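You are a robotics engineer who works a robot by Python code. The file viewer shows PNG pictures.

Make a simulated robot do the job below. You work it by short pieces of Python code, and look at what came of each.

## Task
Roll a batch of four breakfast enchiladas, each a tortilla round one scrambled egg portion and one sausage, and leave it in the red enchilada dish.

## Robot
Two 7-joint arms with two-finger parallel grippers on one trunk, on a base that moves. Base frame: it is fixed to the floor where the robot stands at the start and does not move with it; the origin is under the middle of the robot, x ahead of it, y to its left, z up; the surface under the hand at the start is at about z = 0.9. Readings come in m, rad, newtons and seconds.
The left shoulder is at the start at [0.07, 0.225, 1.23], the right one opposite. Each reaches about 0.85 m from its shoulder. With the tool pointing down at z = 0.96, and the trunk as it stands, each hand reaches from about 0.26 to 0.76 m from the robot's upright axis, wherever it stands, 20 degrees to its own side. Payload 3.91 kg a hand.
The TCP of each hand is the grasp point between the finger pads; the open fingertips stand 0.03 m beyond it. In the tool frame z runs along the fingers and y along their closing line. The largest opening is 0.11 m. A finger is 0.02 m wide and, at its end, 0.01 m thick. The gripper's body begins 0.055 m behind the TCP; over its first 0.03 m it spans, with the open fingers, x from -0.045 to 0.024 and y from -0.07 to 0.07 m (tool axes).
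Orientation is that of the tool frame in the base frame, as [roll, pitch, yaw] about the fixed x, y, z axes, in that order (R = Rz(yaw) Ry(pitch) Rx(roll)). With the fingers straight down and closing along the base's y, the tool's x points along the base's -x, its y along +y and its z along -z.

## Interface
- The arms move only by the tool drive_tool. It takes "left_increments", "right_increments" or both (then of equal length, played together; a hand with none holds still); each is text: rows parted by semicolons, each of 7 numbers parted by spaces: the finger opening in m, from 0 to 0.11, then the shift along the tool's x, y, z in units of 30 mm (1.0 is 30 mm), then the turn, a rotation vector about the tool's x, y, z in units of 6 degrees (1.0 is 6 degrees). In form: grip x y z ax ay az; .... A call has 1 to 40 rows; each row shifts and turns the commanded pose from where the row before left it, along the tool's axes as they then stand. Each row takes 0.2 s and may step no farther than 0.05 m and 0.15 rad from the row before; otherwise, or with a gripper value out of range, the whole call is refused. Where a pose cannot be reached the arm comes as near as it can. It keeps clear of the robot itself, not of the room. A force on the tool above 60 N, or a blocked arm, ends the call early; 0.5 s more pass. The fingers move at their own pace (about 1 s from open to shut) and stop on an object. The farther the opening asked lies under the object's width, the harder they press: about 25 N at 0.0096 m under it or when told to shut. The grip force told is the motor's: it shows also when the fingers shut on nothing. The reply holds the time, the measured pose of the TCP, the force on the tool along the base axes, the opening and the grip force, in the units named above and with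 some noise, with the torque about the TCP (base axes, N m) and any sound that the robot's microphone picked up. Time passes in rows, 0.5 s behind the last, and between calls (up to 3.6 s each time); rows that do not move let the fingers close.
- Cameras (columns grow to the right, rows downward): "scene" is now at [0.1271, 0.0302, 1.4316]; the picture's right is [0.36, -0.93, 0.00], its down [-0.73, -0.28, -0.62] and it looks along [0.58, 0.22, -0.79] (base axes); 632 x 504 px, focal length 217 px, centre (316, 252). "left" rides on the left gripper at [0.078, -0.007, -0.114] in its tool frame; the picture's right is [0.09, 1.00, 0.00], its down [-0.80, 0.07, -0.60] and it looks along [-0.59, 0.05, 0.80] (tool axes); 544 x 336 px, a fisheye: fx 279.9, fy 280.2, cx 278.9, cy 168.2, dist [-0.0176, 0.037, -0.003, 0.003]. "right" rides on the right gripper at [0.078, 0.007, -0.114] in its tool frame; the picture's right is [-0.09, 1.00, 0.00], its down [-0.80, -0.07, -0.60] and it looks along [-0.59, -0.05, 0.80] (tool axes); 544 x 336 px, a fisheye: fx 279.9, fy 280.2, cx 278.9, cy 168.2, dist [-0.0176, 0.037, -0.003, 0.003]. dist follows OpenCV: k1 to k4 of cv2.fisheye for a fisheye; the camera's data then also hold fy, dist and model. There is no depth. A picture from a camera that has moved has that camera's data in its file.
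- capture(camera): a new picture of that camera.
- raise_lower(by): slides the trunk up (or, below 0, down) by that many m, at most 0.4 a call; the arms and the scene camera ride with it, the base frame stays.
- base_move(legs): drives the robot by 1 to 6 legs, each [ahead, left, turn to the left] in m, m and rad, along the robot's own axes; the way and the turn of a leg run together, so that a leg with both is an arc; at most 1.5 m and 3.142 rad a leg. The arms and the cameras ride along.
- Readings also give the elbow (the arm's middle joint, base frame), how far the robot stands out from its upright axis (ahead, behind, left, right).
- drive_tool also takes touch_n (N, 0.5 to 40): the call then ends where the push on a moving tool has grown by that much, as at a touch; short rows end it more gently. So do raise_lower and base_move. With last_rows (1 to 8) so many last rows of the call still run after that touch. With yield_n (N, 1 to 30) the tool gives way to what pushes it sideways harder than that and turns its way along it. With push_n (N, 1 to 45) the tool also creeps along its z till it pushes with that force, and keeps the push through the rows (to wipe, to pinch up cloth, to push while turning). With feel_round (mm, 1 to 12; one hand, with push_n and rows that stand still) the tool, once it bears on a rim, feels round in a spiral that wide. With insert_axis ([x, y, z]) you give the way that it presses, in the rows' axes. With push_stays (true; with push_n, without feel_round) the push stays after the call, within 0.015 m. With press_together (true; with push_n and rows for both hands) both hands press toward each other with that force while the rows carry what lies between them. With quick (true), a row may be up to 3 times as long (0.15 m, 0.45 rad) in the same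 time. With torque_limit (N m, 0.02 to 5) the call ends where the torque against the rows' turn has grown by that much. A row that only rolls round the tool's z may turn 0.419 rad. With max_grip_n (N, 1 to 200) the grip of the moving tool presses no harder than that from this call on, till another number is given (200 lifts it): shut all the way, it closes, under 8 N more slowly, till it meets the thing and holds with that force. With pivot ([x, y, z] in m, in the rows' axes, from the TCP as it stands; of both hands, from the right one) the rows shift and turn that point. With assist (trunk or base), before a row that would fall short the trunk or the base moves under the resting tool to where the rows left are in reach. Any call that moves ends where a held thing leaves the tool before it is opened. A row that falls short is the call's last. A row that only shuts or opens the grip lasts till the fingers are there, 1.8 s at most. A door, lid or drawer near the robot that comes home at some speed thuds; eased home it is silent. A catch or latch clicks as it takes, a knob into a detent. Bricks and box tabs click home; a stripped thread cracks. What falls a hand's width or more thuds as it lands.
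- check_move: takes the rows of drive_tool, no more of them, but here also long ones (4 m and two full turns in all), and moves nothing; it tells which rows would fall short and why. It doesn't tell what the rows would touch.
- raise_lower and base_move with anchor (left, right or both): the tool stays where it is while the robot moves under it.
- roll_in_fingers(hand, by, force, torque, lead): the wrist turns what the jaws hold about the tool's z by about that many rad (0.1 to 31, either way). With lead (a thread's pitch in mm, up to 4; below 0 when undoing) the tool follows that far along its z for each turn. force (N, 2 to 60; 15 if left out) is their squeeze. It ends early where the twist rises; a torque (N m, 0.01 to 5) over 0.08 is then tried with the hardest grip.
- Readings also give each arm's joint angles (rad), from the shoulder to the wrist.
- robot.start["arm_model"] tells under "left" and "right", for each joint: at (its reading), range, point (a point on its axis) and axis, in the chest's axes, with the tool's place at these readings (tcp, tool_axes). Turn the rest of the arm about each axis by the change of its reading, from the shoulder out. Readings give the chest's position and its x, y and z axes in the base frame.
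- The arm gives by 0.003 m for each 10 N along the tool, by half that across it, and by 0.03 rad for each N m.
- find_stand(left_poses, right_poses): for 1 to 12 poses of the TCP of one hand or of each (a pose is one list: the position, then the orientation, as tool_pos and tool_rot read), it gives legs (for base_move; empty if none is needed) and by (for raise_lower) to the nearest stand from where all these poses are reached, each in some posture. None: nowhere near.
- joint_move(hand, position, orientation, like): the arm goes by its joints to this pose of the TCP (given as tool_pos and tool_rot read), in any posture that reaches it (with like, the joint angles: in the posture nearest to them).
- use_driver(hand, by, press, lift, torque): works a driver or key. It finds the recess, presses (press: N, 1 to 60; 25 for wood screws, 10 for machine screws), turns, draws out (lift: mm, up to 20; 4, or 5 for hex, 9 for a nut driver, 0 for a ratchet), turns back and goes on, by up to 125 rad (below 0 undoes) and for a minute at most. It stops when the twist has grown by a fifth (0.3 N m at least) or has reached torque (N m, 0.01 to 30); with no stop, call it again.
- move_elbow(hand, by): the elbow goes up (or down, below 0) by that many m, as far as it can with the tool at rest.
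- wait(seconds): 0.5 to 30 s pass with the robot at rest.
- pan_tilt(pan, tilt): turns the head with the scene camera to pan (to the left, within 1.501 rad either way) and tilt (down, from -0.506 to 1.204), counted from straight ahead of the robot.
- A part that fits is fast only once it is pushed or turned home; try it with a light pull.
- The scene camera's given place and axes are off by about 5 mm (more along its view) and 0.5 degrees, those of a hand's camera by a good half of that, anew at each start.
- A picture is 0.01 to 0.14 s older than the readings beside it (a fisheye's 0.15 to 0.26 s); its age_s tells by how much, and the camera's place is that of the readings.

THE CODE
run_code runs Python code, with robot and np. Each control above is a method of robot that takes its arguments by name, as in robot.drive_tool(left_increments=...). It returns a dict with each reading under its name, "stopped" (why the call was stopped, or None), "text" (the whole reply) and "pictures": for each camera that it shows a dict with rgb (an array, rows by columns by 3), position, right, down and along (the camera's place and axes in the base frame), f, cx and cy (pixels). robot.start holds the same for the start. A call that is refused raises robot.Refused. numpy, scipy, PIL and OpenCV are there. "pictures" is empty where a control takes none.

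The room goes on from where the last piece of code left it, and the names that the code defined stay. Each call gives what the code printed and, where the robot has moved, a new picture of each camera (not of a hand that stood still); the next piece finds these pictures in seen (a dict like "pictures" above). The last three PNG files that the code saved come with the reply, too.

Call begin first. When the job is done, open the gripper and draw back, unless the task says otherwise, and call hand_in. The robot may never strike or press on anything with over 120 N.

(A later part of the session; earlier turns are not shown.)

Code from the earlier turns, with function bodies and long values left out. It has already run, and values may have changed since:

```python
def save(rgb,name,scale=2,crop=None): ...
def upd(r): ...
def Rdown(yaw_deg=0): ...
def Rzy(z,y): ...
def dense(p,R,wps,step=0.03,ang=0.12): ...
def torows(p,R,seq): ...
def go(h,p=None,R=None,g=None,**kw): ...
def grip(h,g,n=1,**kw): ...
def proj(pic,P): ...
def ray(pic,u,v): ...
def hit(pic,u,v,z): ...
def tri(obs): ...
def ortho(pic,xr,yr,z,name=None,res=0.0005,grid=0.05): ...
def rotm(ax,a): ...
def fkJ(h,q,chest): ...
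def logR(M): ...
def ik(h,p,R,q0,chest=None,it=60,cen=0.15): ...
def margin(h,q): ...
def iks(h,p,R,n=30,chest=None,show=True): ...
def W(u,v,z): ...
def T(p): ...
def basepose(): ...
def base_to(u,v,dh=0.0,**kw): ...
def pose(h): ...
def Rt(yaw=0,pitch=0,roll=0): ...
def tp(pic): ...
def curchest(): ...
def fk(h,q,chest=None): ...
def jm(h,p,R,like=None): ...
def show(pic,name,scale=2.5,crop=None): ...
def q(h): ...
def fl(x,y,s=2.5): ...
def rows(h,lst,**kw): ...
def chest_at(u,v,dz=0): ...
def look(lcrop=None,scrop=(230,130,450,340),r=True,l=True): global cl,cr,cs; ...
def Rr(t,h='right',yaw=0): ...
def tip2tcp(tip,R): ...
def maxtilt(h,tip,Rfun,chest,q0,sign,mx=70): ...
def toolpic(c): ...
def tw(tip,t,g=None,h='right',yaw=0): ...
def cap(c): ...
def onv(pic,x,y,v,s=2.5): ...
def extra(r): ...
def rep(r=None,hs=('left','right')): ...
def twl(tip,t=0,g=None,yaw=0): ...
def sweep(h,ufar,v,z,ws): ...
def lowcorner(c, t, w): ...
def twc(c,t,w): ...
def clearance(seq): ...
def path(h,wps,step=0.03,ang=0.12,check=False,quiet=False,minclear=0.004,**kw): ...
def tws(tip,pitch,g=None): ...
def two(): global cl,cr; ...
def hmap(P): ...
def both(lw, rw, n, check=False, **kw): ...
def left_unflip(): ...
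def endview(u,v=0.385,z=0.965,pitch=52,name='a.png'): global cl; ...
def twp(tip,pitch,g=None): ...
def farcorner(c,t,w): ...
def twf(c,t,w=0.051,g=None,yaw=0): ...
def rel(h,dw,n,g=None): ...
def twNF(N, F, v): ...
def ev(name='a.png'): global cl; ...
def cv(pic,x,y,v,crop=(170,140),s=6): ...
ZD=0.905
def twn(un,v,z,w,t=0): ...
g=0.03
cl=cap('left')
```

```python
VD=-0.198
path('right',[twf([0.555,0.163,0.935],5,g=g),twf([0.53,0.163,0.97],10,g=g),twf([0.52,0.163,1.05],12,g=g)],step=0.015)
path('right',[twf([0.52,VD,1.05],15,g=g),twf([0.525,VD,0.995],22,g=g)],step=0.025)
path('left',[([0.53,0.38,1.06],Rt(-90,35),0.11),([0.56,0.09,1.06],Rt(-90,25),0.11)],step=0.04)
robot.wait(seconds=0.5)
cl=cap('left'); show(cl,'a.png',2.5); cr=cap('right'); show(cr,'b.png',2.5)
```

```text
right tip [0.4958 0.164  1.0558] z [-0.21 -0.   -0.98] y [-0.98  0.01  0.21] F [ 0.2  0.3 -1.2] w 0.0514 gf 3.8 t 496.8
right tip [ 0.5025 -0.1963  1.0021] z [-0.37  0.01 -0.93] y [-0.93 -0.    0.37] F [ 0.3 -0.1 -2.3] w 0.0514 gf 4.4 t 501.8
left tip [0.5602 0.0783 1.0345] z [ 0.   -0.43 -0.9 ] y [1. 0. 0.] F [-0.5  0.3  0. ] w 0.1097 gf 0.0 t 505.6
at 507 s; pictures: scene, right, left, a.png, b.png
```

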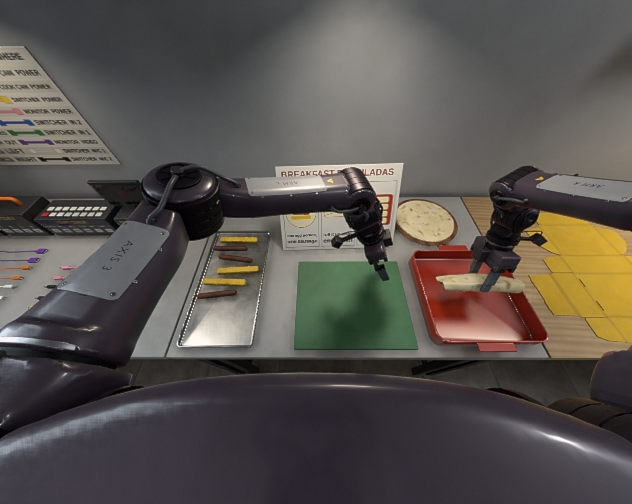

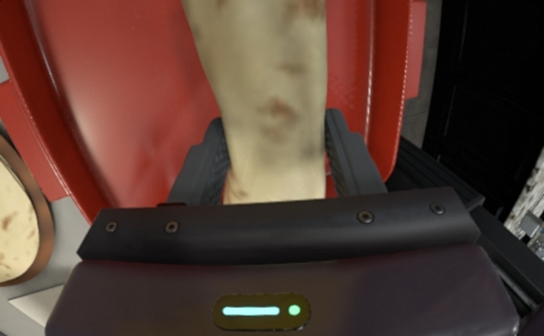

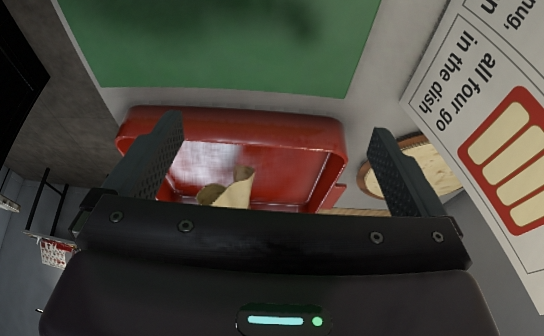

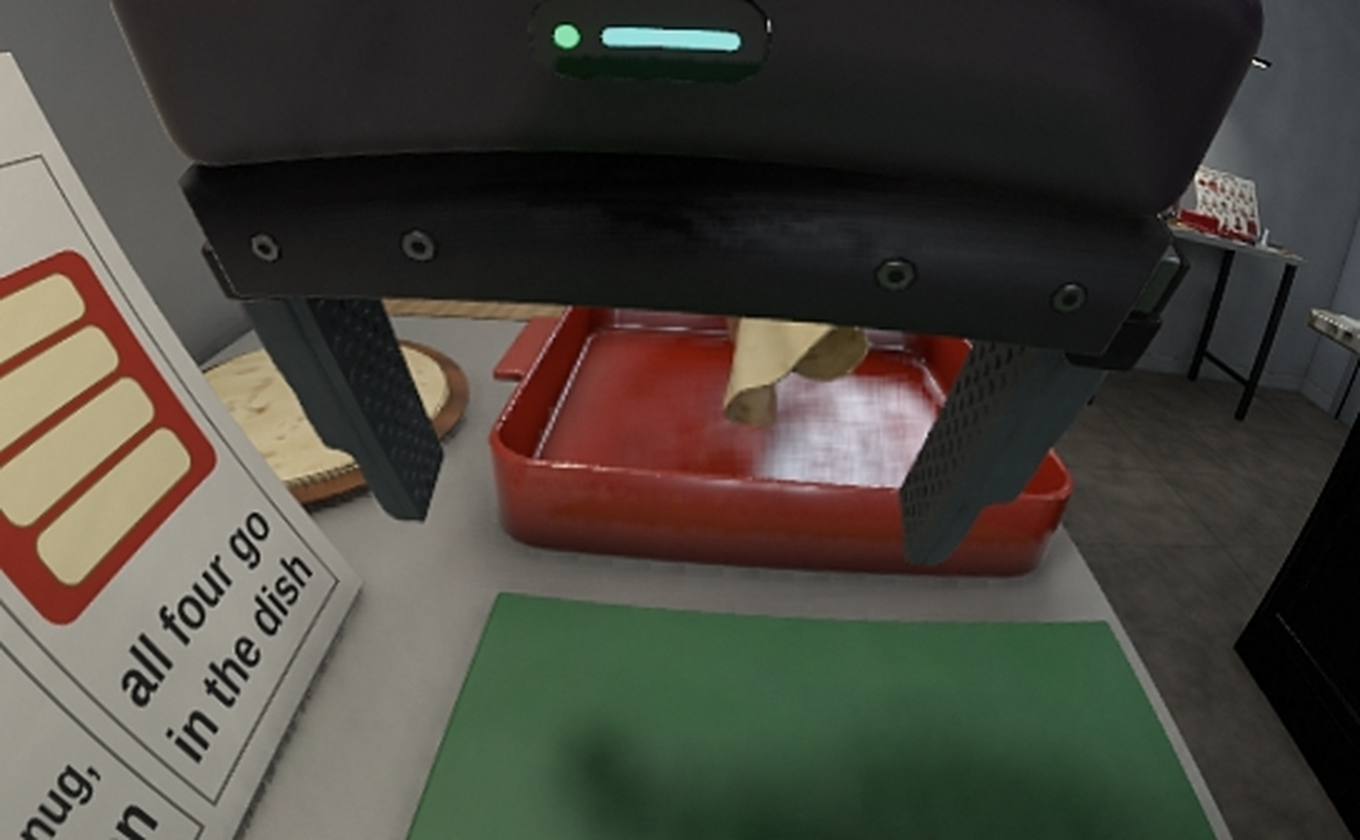

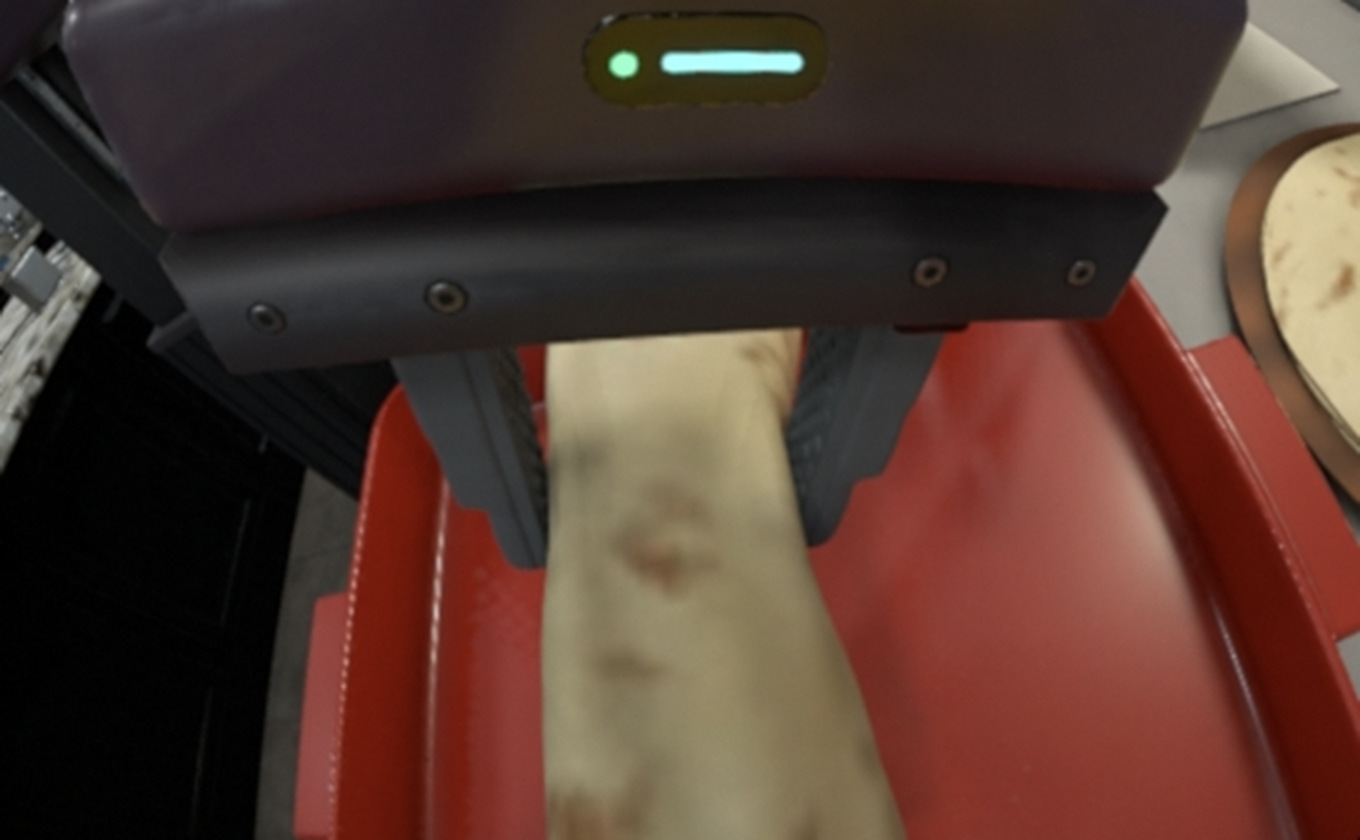

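```python
def tuck(uf,v=VD,zs=ZD,part=None):
    d=uf-0.57; dz=zs-0.911
    P=[(0.465,0.985,25),(0.478,0.968,25),(0.498,0.952,25),(0.52,0.938,22),(0.538,0.929,16),(0.555,0.923,8),(0.57,0.921,0)]
    if part: P=P[part[0]:part[1]]
    return [twf([a+d,v,b+dz],t,g=0.03) for a,b,t in P]
path('right',tuck(0.630,part=(0,4)),step=0.007)
robot.wait(seconds=0.5); cl=cap('left'); show(cl,'a.png',6,(170,110,380,260))
path('right',tuck(0.630,part=(4,7)),step=0.007)
r=upd(robot.wait(seconds=0.5)); rep(r,('right',)); cl=cap('left'); show(cl,'b.png',6,(170,110,380,260)); cr=cap('right'); show(cr,'c.png',2.5)
```

```text
right tip [ 0.5566 -0.1989  0.9421] z [-0.38 -0.   -0.93] y [-0.93 -0.01  0.38] F [-1.2  0.2 -1.9] w 0.0514 gf 4.5 t 510.7
right tip [ 0.6001 -0.1979  0.914 ] z [-0.  0. -1.] y [-1.  0.  0.] F [ 0.3 -0.3  0.2] w 0.0514 gf 3.6 t 513.3
right tip [ 0.6005 -0.198   0.9137] z [-0.  0. -1.] y [-1.  0.  0.] F [ 0.2 -0.1 -0.3] w 0.0514 gf 3.8 t 514.0
at 514 s; pictures: scene, right, a.png, b.png, c.png
```

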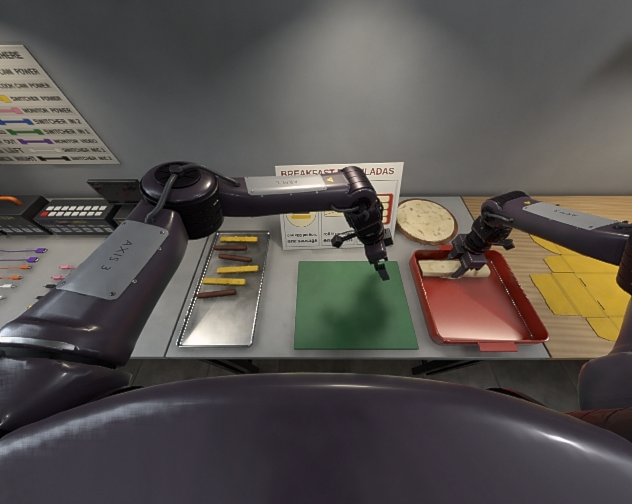

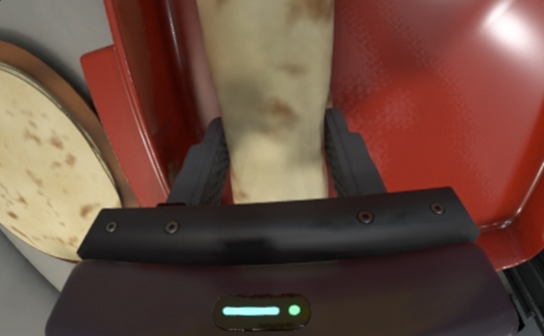

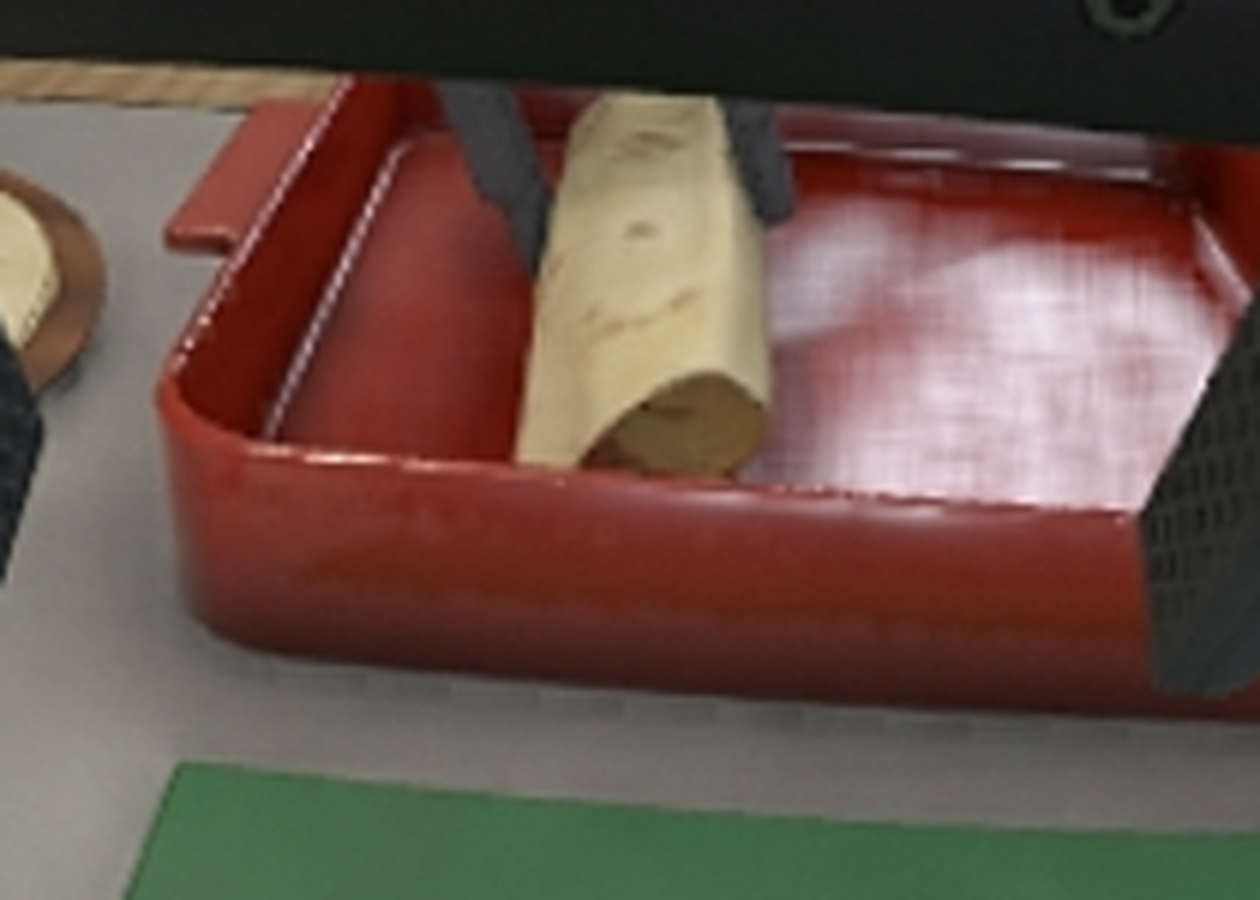

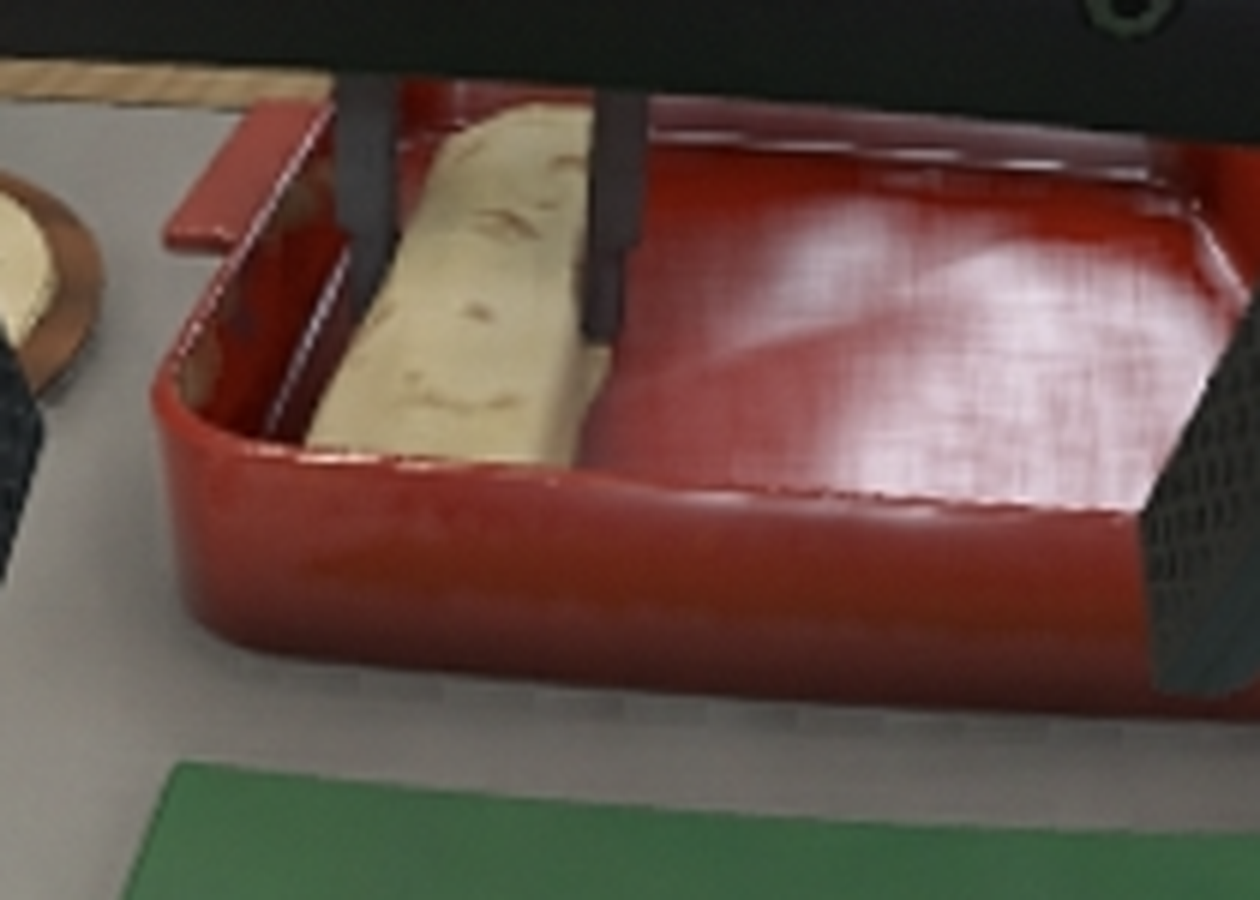

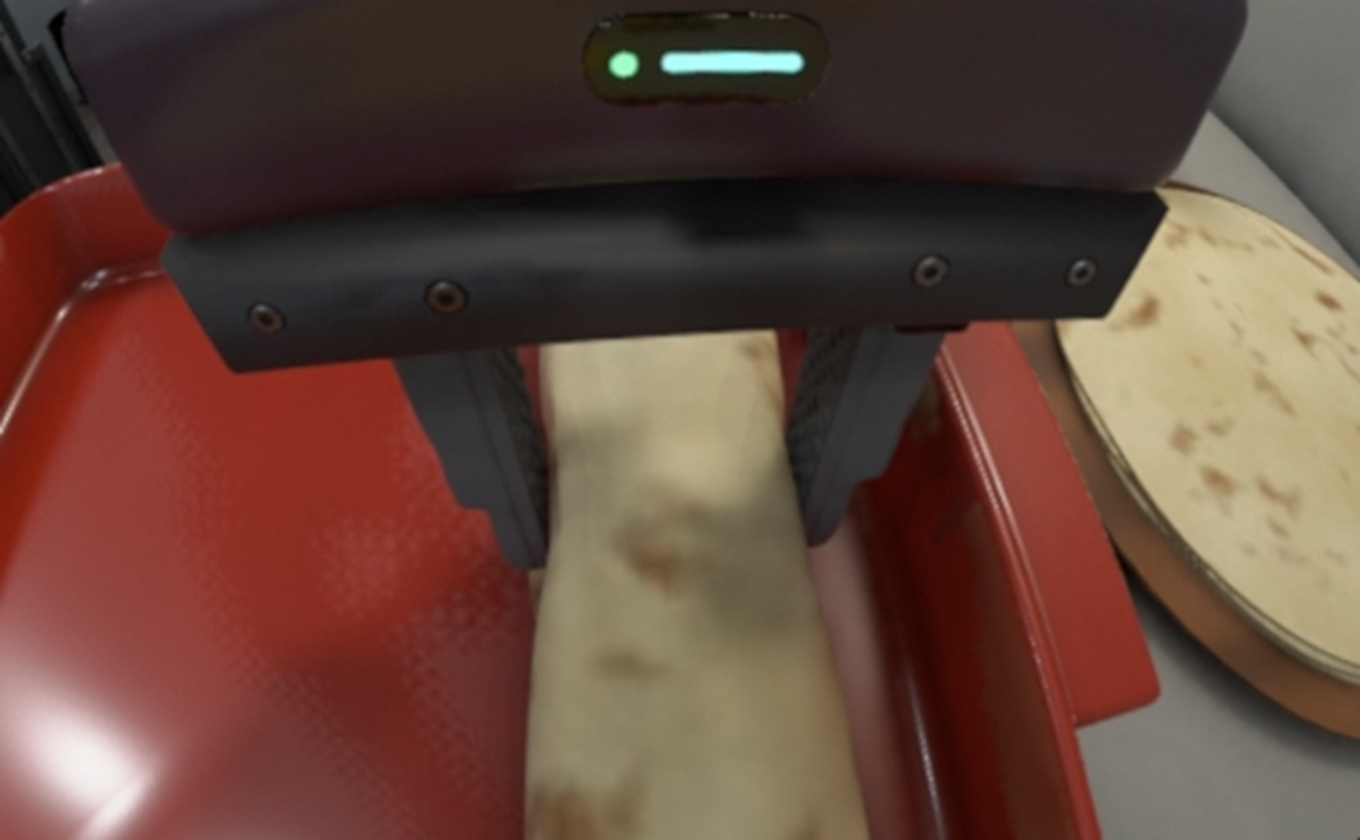

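```python
path('right',[tw([0.605,VD,0.9128],0,0.03)],step=0.003)
path('right',[tw([0.605,VD,0.9128],0,0.058),tw([0.604,VD,0.9128],0,0.062),tw([0.604,VD,0.9128],0,0.062),tw([0.604,VD,0.93],0,0.063),tw([0.60,VD,0.975],0,0.07),tw([0.58,VD-0.03,1.02],0,0.11)],step=0.01,max_grip_n=20)
robot.wait(seconds=1.0)
cl=cap('left'); show(cl,'a.png',6,(170,110,380,260)); cr=cap('right'); show(cr,'b.png',2.5); ortho(cr,(0.50,0.70),(-0.34,-0.03),0.918,'c.png',res=0.0003,grid=0.01);
```

```text
right tip [ 0.6054 -0.1977  0.9148] z [ 0. -0. -1.] y [-1.  0. -0.] F [-0.8  0.   0.5] w 0.0514 gf 4.0 t 514.7
right tip [ 0.582  -0.2269  1.0197] z [ 0.   -0.01 -1.  ] y [-1.  0. -0.] F [-0.8 -0.7 -0.2] w 0.11 gf 0.1 t 519.2
at 520 s; pictures: scene, right, a.png, b.png, c.png
```

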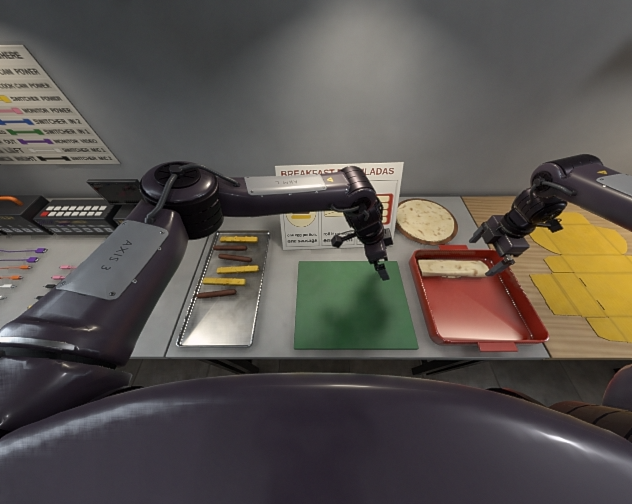

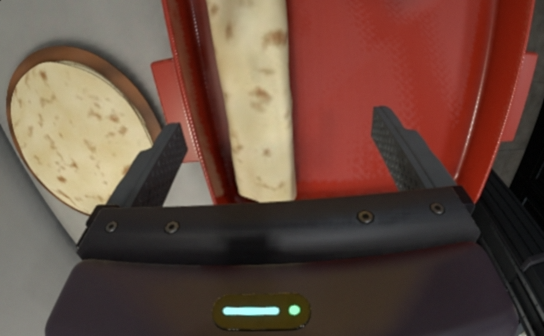

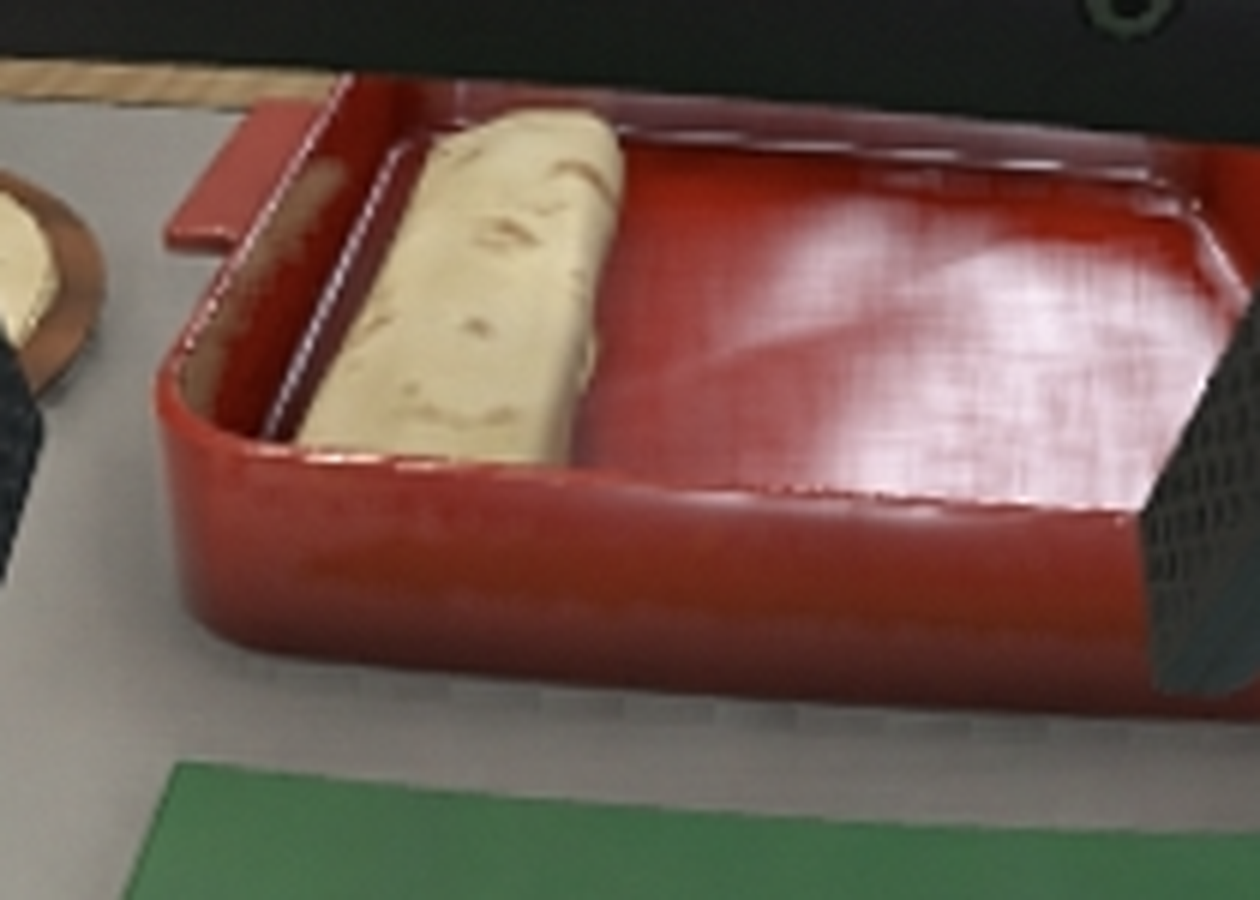

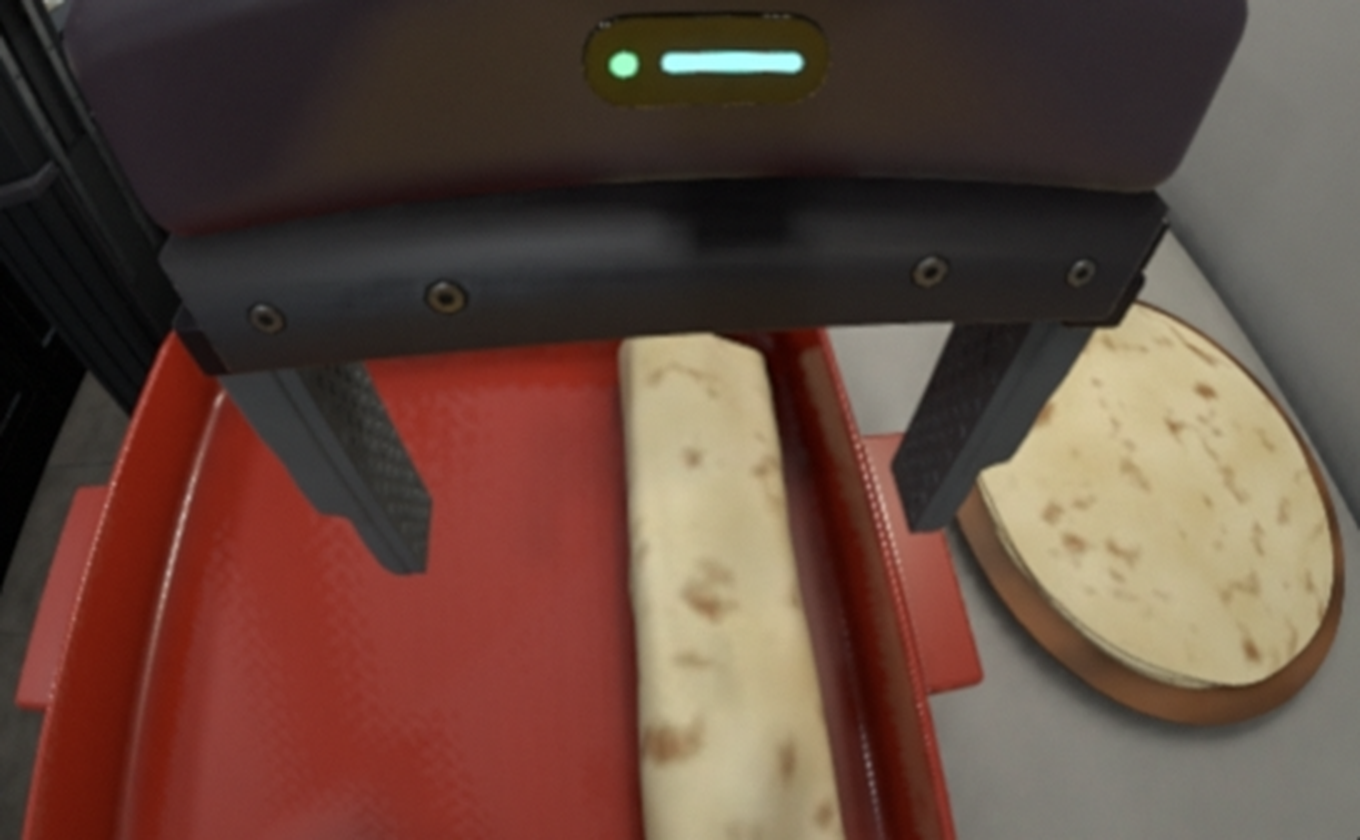

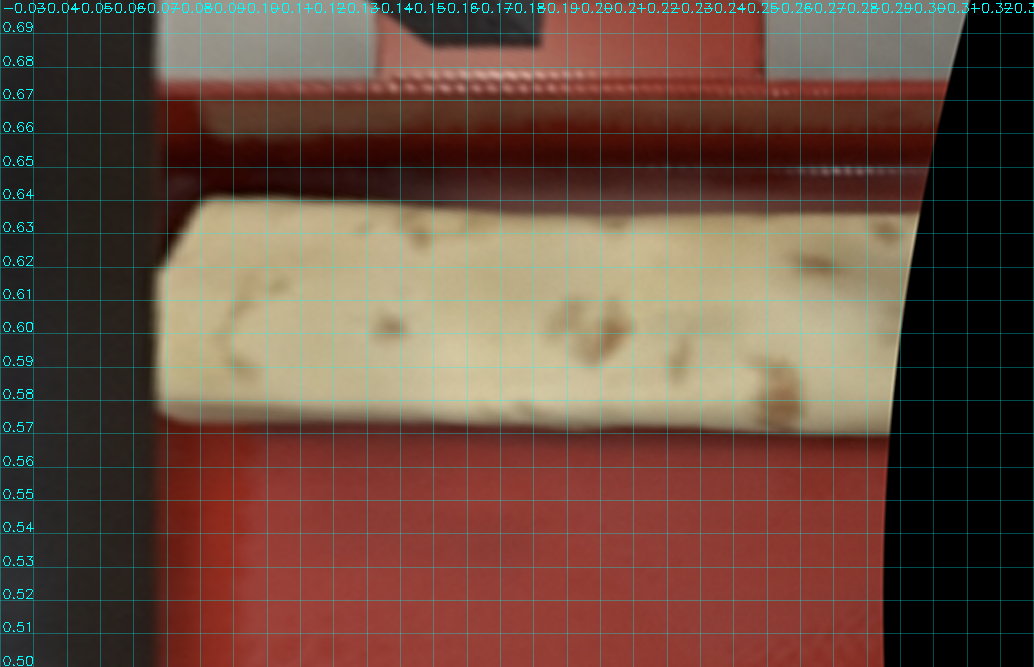

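```python
def nudge(u0,u1,v=VD,z=0.9125):
    path('right',[tw([u0,v,1.0],0,0.0),tw([u0,v,0.97],0,0.0),tw([u0,v,0.97],0,0.0),tw([u0,v,0.97],0,0.0),tw([u0,v,z],0,0.0)],step=0.015,max_grip_n=20)
    path('right',[tw([u1,v,z],0,0.0)],step=0.003,touch_n=3)
    p,R=pose('right')
    path('right',[(p+[-0.008,0,0.002],R,0.0),(p+[-0.012,0,0.06],R,0.0),tw([0.56,VD-0.03,1.02],0,0.11)],step=0.015)
nudge(0.548,0.581)
robot.wait(seconds=0.5)
cl=cap('left'); show(cl,'a.png',6,(170,110,380,260)); cr=cap('right'); ortho(cr,(0.50,0.70),(-0.34,-0.03),0.918,'c.png',res=0.0003,grid=0.01);
```

```text
right tip [ 0.5474 -0.1977  0.9107] z [-0.  0. -1.] y [-1. -0.  0.] F [ 0.1 -0.7  0.1] w 0.0 gf 6.4 t 523.4
right tip [ 0.5813 -0.1985  0.9141] z [-0.  0. -1.] y [-1.  0.  0.] F [ 0.4 -0.2  0.1] w 0.0 gf 6.9 t 526.2
right tip [ 0.5587 -0.2277  1.0194] z [ 0.01  0.   -1.  ] y [-1.    0.   -0.01] F [-0.2 -0.5  0.7] w 0.11 gf 0.1 t 528.6
at 529 s; pictures: scene, right, a.png, c.png
```

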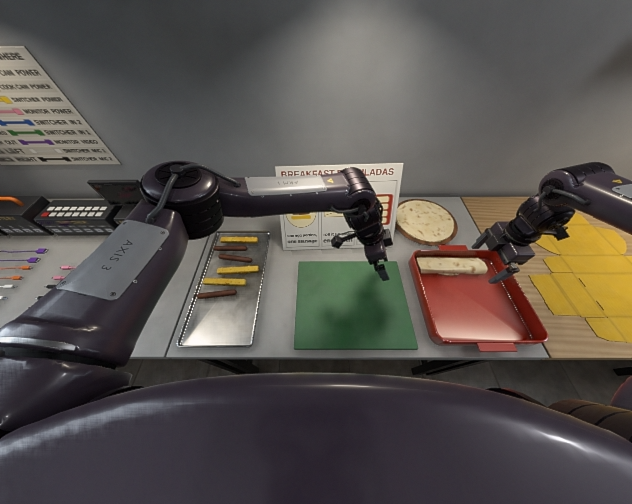

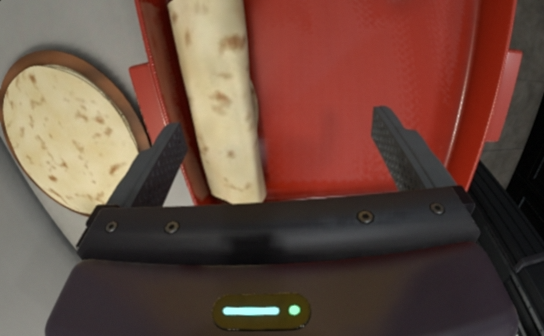

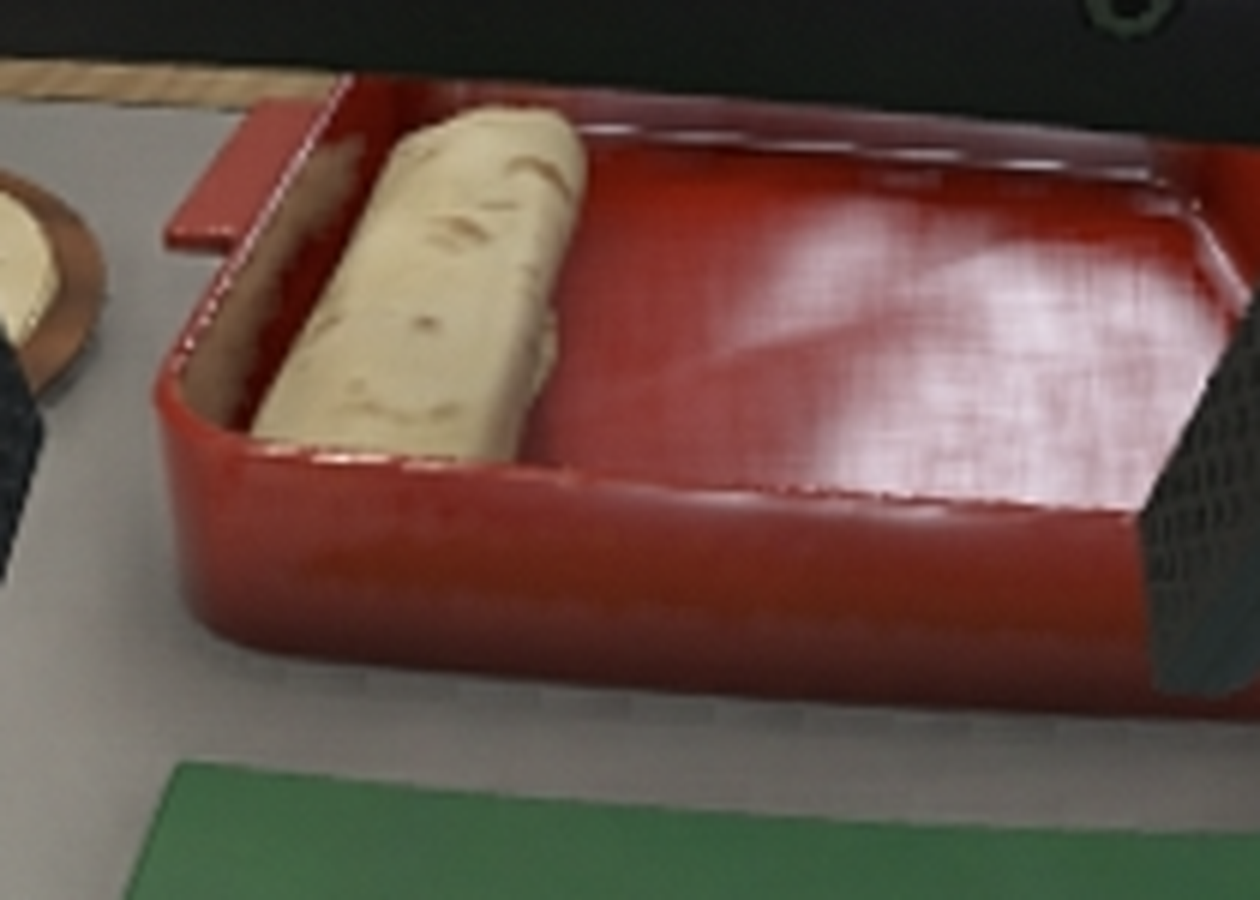

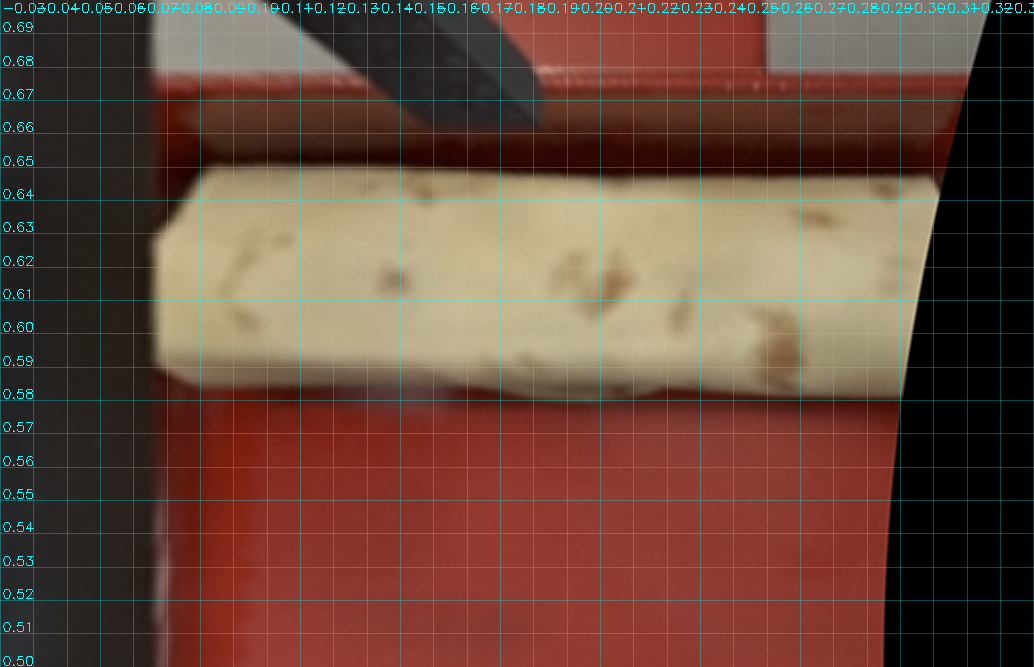

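```python
path('left',[([0.48,0.48,1.12],Rt(-90,0),0.11)],step=0.045)
path('right',[tw([0.56,-0.05,1.10],0,0.11)],step=0.045)
base_to(0.17,0.08)
path('right',[tw([0.78,-0.175,1.04],0,0.11)],step=0.04)
robot.wait(seconds=0.5)
cr=cap('right'); ortho(cr,(0.68,1.0),(-0.33,-0.02),0.914,'c.png',res=0.0004,grid=0.02); show(cr,'b.png',2)
print(q('right'))
```

```text
left tip [0.4786 0.483  1.09  ] z [ 0.01 -0.01 -1.  ] y [1.   0.   0.01] F [-0.8  0.4 -0.5] w 0.1097 gf 0.0 t 531.3
right tip [ 0.5611 -0.0505  1.098 ] z [ 0.  0. -1.] y [-1.  0. -0.] F [0.3 0.5 0.6] w 0.11 gf 0.1 t 533.4
base [0.1692 0.0791 0.004 ] None
right tip [ 0.7808 -0.1742  1.0408] z [ 0. -0. -1.] y [-1. -0. -0.] F [-0.2 -0.3 -0.5] w 0.11 gf 0.0 t 537.7
[ 1.742  0.475 -2.112  1.08  -1.223  0.344  0.627]
at 538 s; pictures: scene, right, left, c.png, b.png
```

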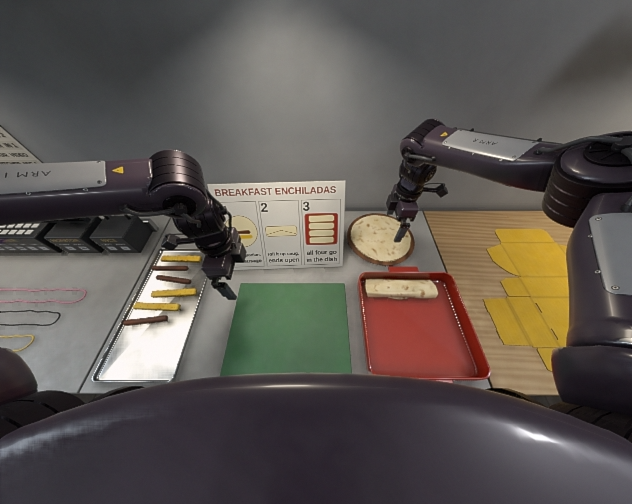

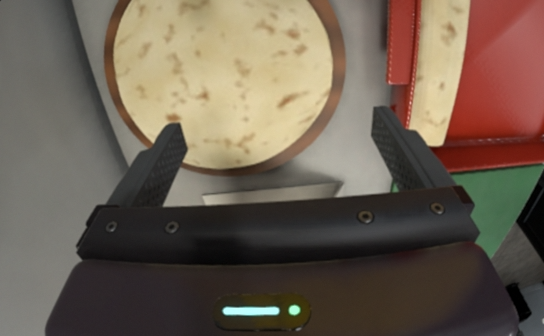

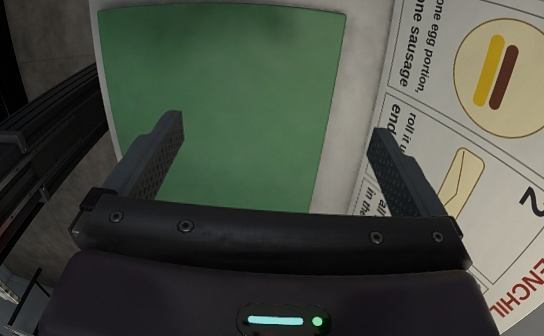

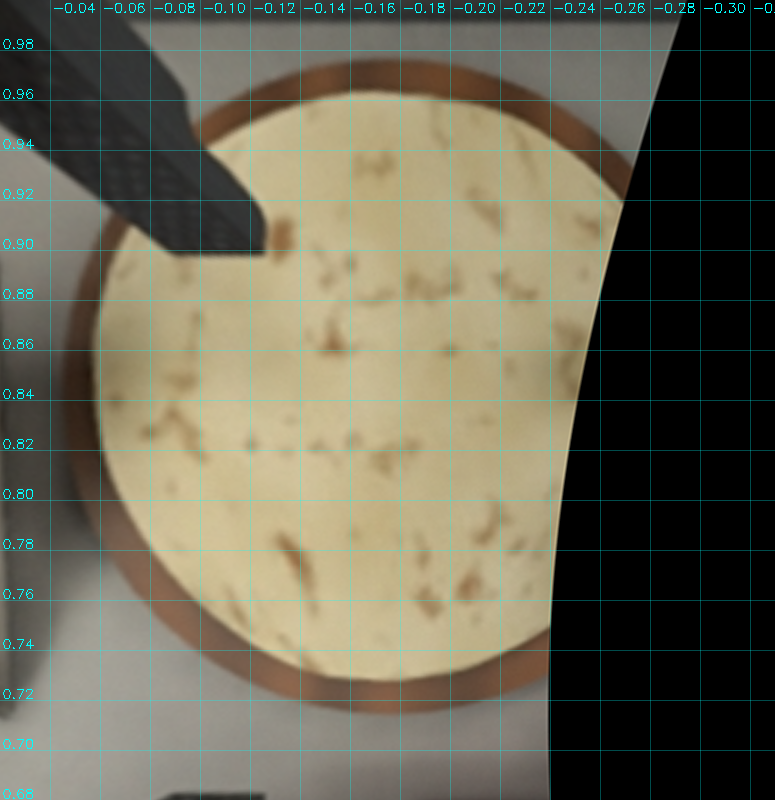

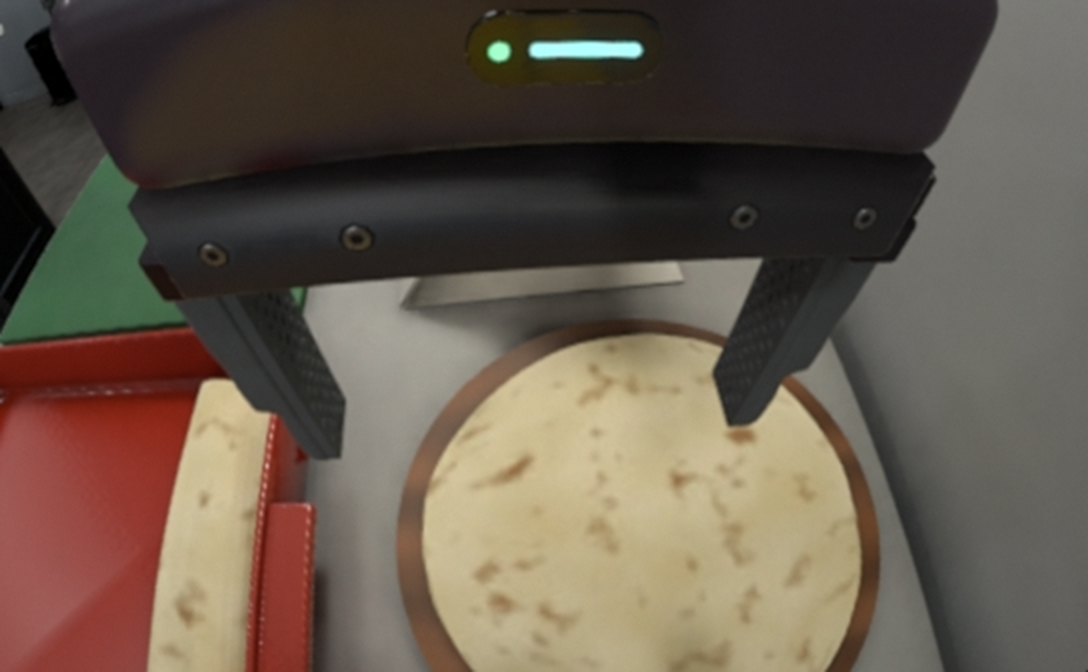

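```python
def pinch(u,v,ztop):
    path('right',[tw([u,v,0.97],0,0.045),tw([u,v,ztop+0.010],0,0.045)],step=0.025,max_grip_n=20)
    r=rows('right',rel('right',[0,0,-0.018],12),touch_n=2)
    ws=[0.045,0.045,0.04,0.035,0.03,0.025,0.02,0.015,0.01,0.005,0.005,0.005]
    rows('right',[[w,0,0,0,0,0,0] for w in ws],push_n=3)
    grip('right',0.0,1,max_grip_n=8)
pinch(0.767,-0.173,0.914)
cr=cap('right'); show(cr,'a.png',2.5)
p,R=pose('right')
path('right',[(p+[0.005,0,0.04],R,0.0)],step=0.01)
cr=cap('right'); show(cr,'b.png',2.5)
cs=cap('scene'); show(cs,'c.png',6,(320,170,480,310))
```

```text
right tip [ 0.7655 -0.173   0.9231] z [-0. -0. -1.] y [-1. -0.  0.] F [ 0.1 -0.  -0.2] w 0.0554 gf 0.3 t 539.8
right tip [ 0.7662 -0.1733  0.916 ] z [-0. -0. -1.] y [-1.  0.  0.] F [ 0.2  0.4 -0.1] w 0.0455 gf 0.0 t 542.1
   >> stopped in row 8 (right hand): the force on the tool changed by as much as was asked; the commanded pose now lies on the row's line, as far along as the tool got
right tip [ 0.7658 -0.1737  0.9157] z [ 0. -0. -1.] y [-1.  0. -0.] F [0.2 0.1 3. ] w 0.0049 gf 0.1 t 546.7
right tip [ 0.7659 -0.1738  0.9157] z [-0. -0. -1.] y [-1.  0.  0.] F [-0.3  0.1  3. ] w 0.0037 gf 8.1 t 547.9
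right tip [ 0.7694 -0.1737  0.9538] z [-0. -0. -1.] y [-1.  0.  0.] F [-0.4  0.7 -0.3] w 0.0037 gf 8.1 t 550.1
at 550 s; pictures: scene, right, a.png, b.png, c.png
```

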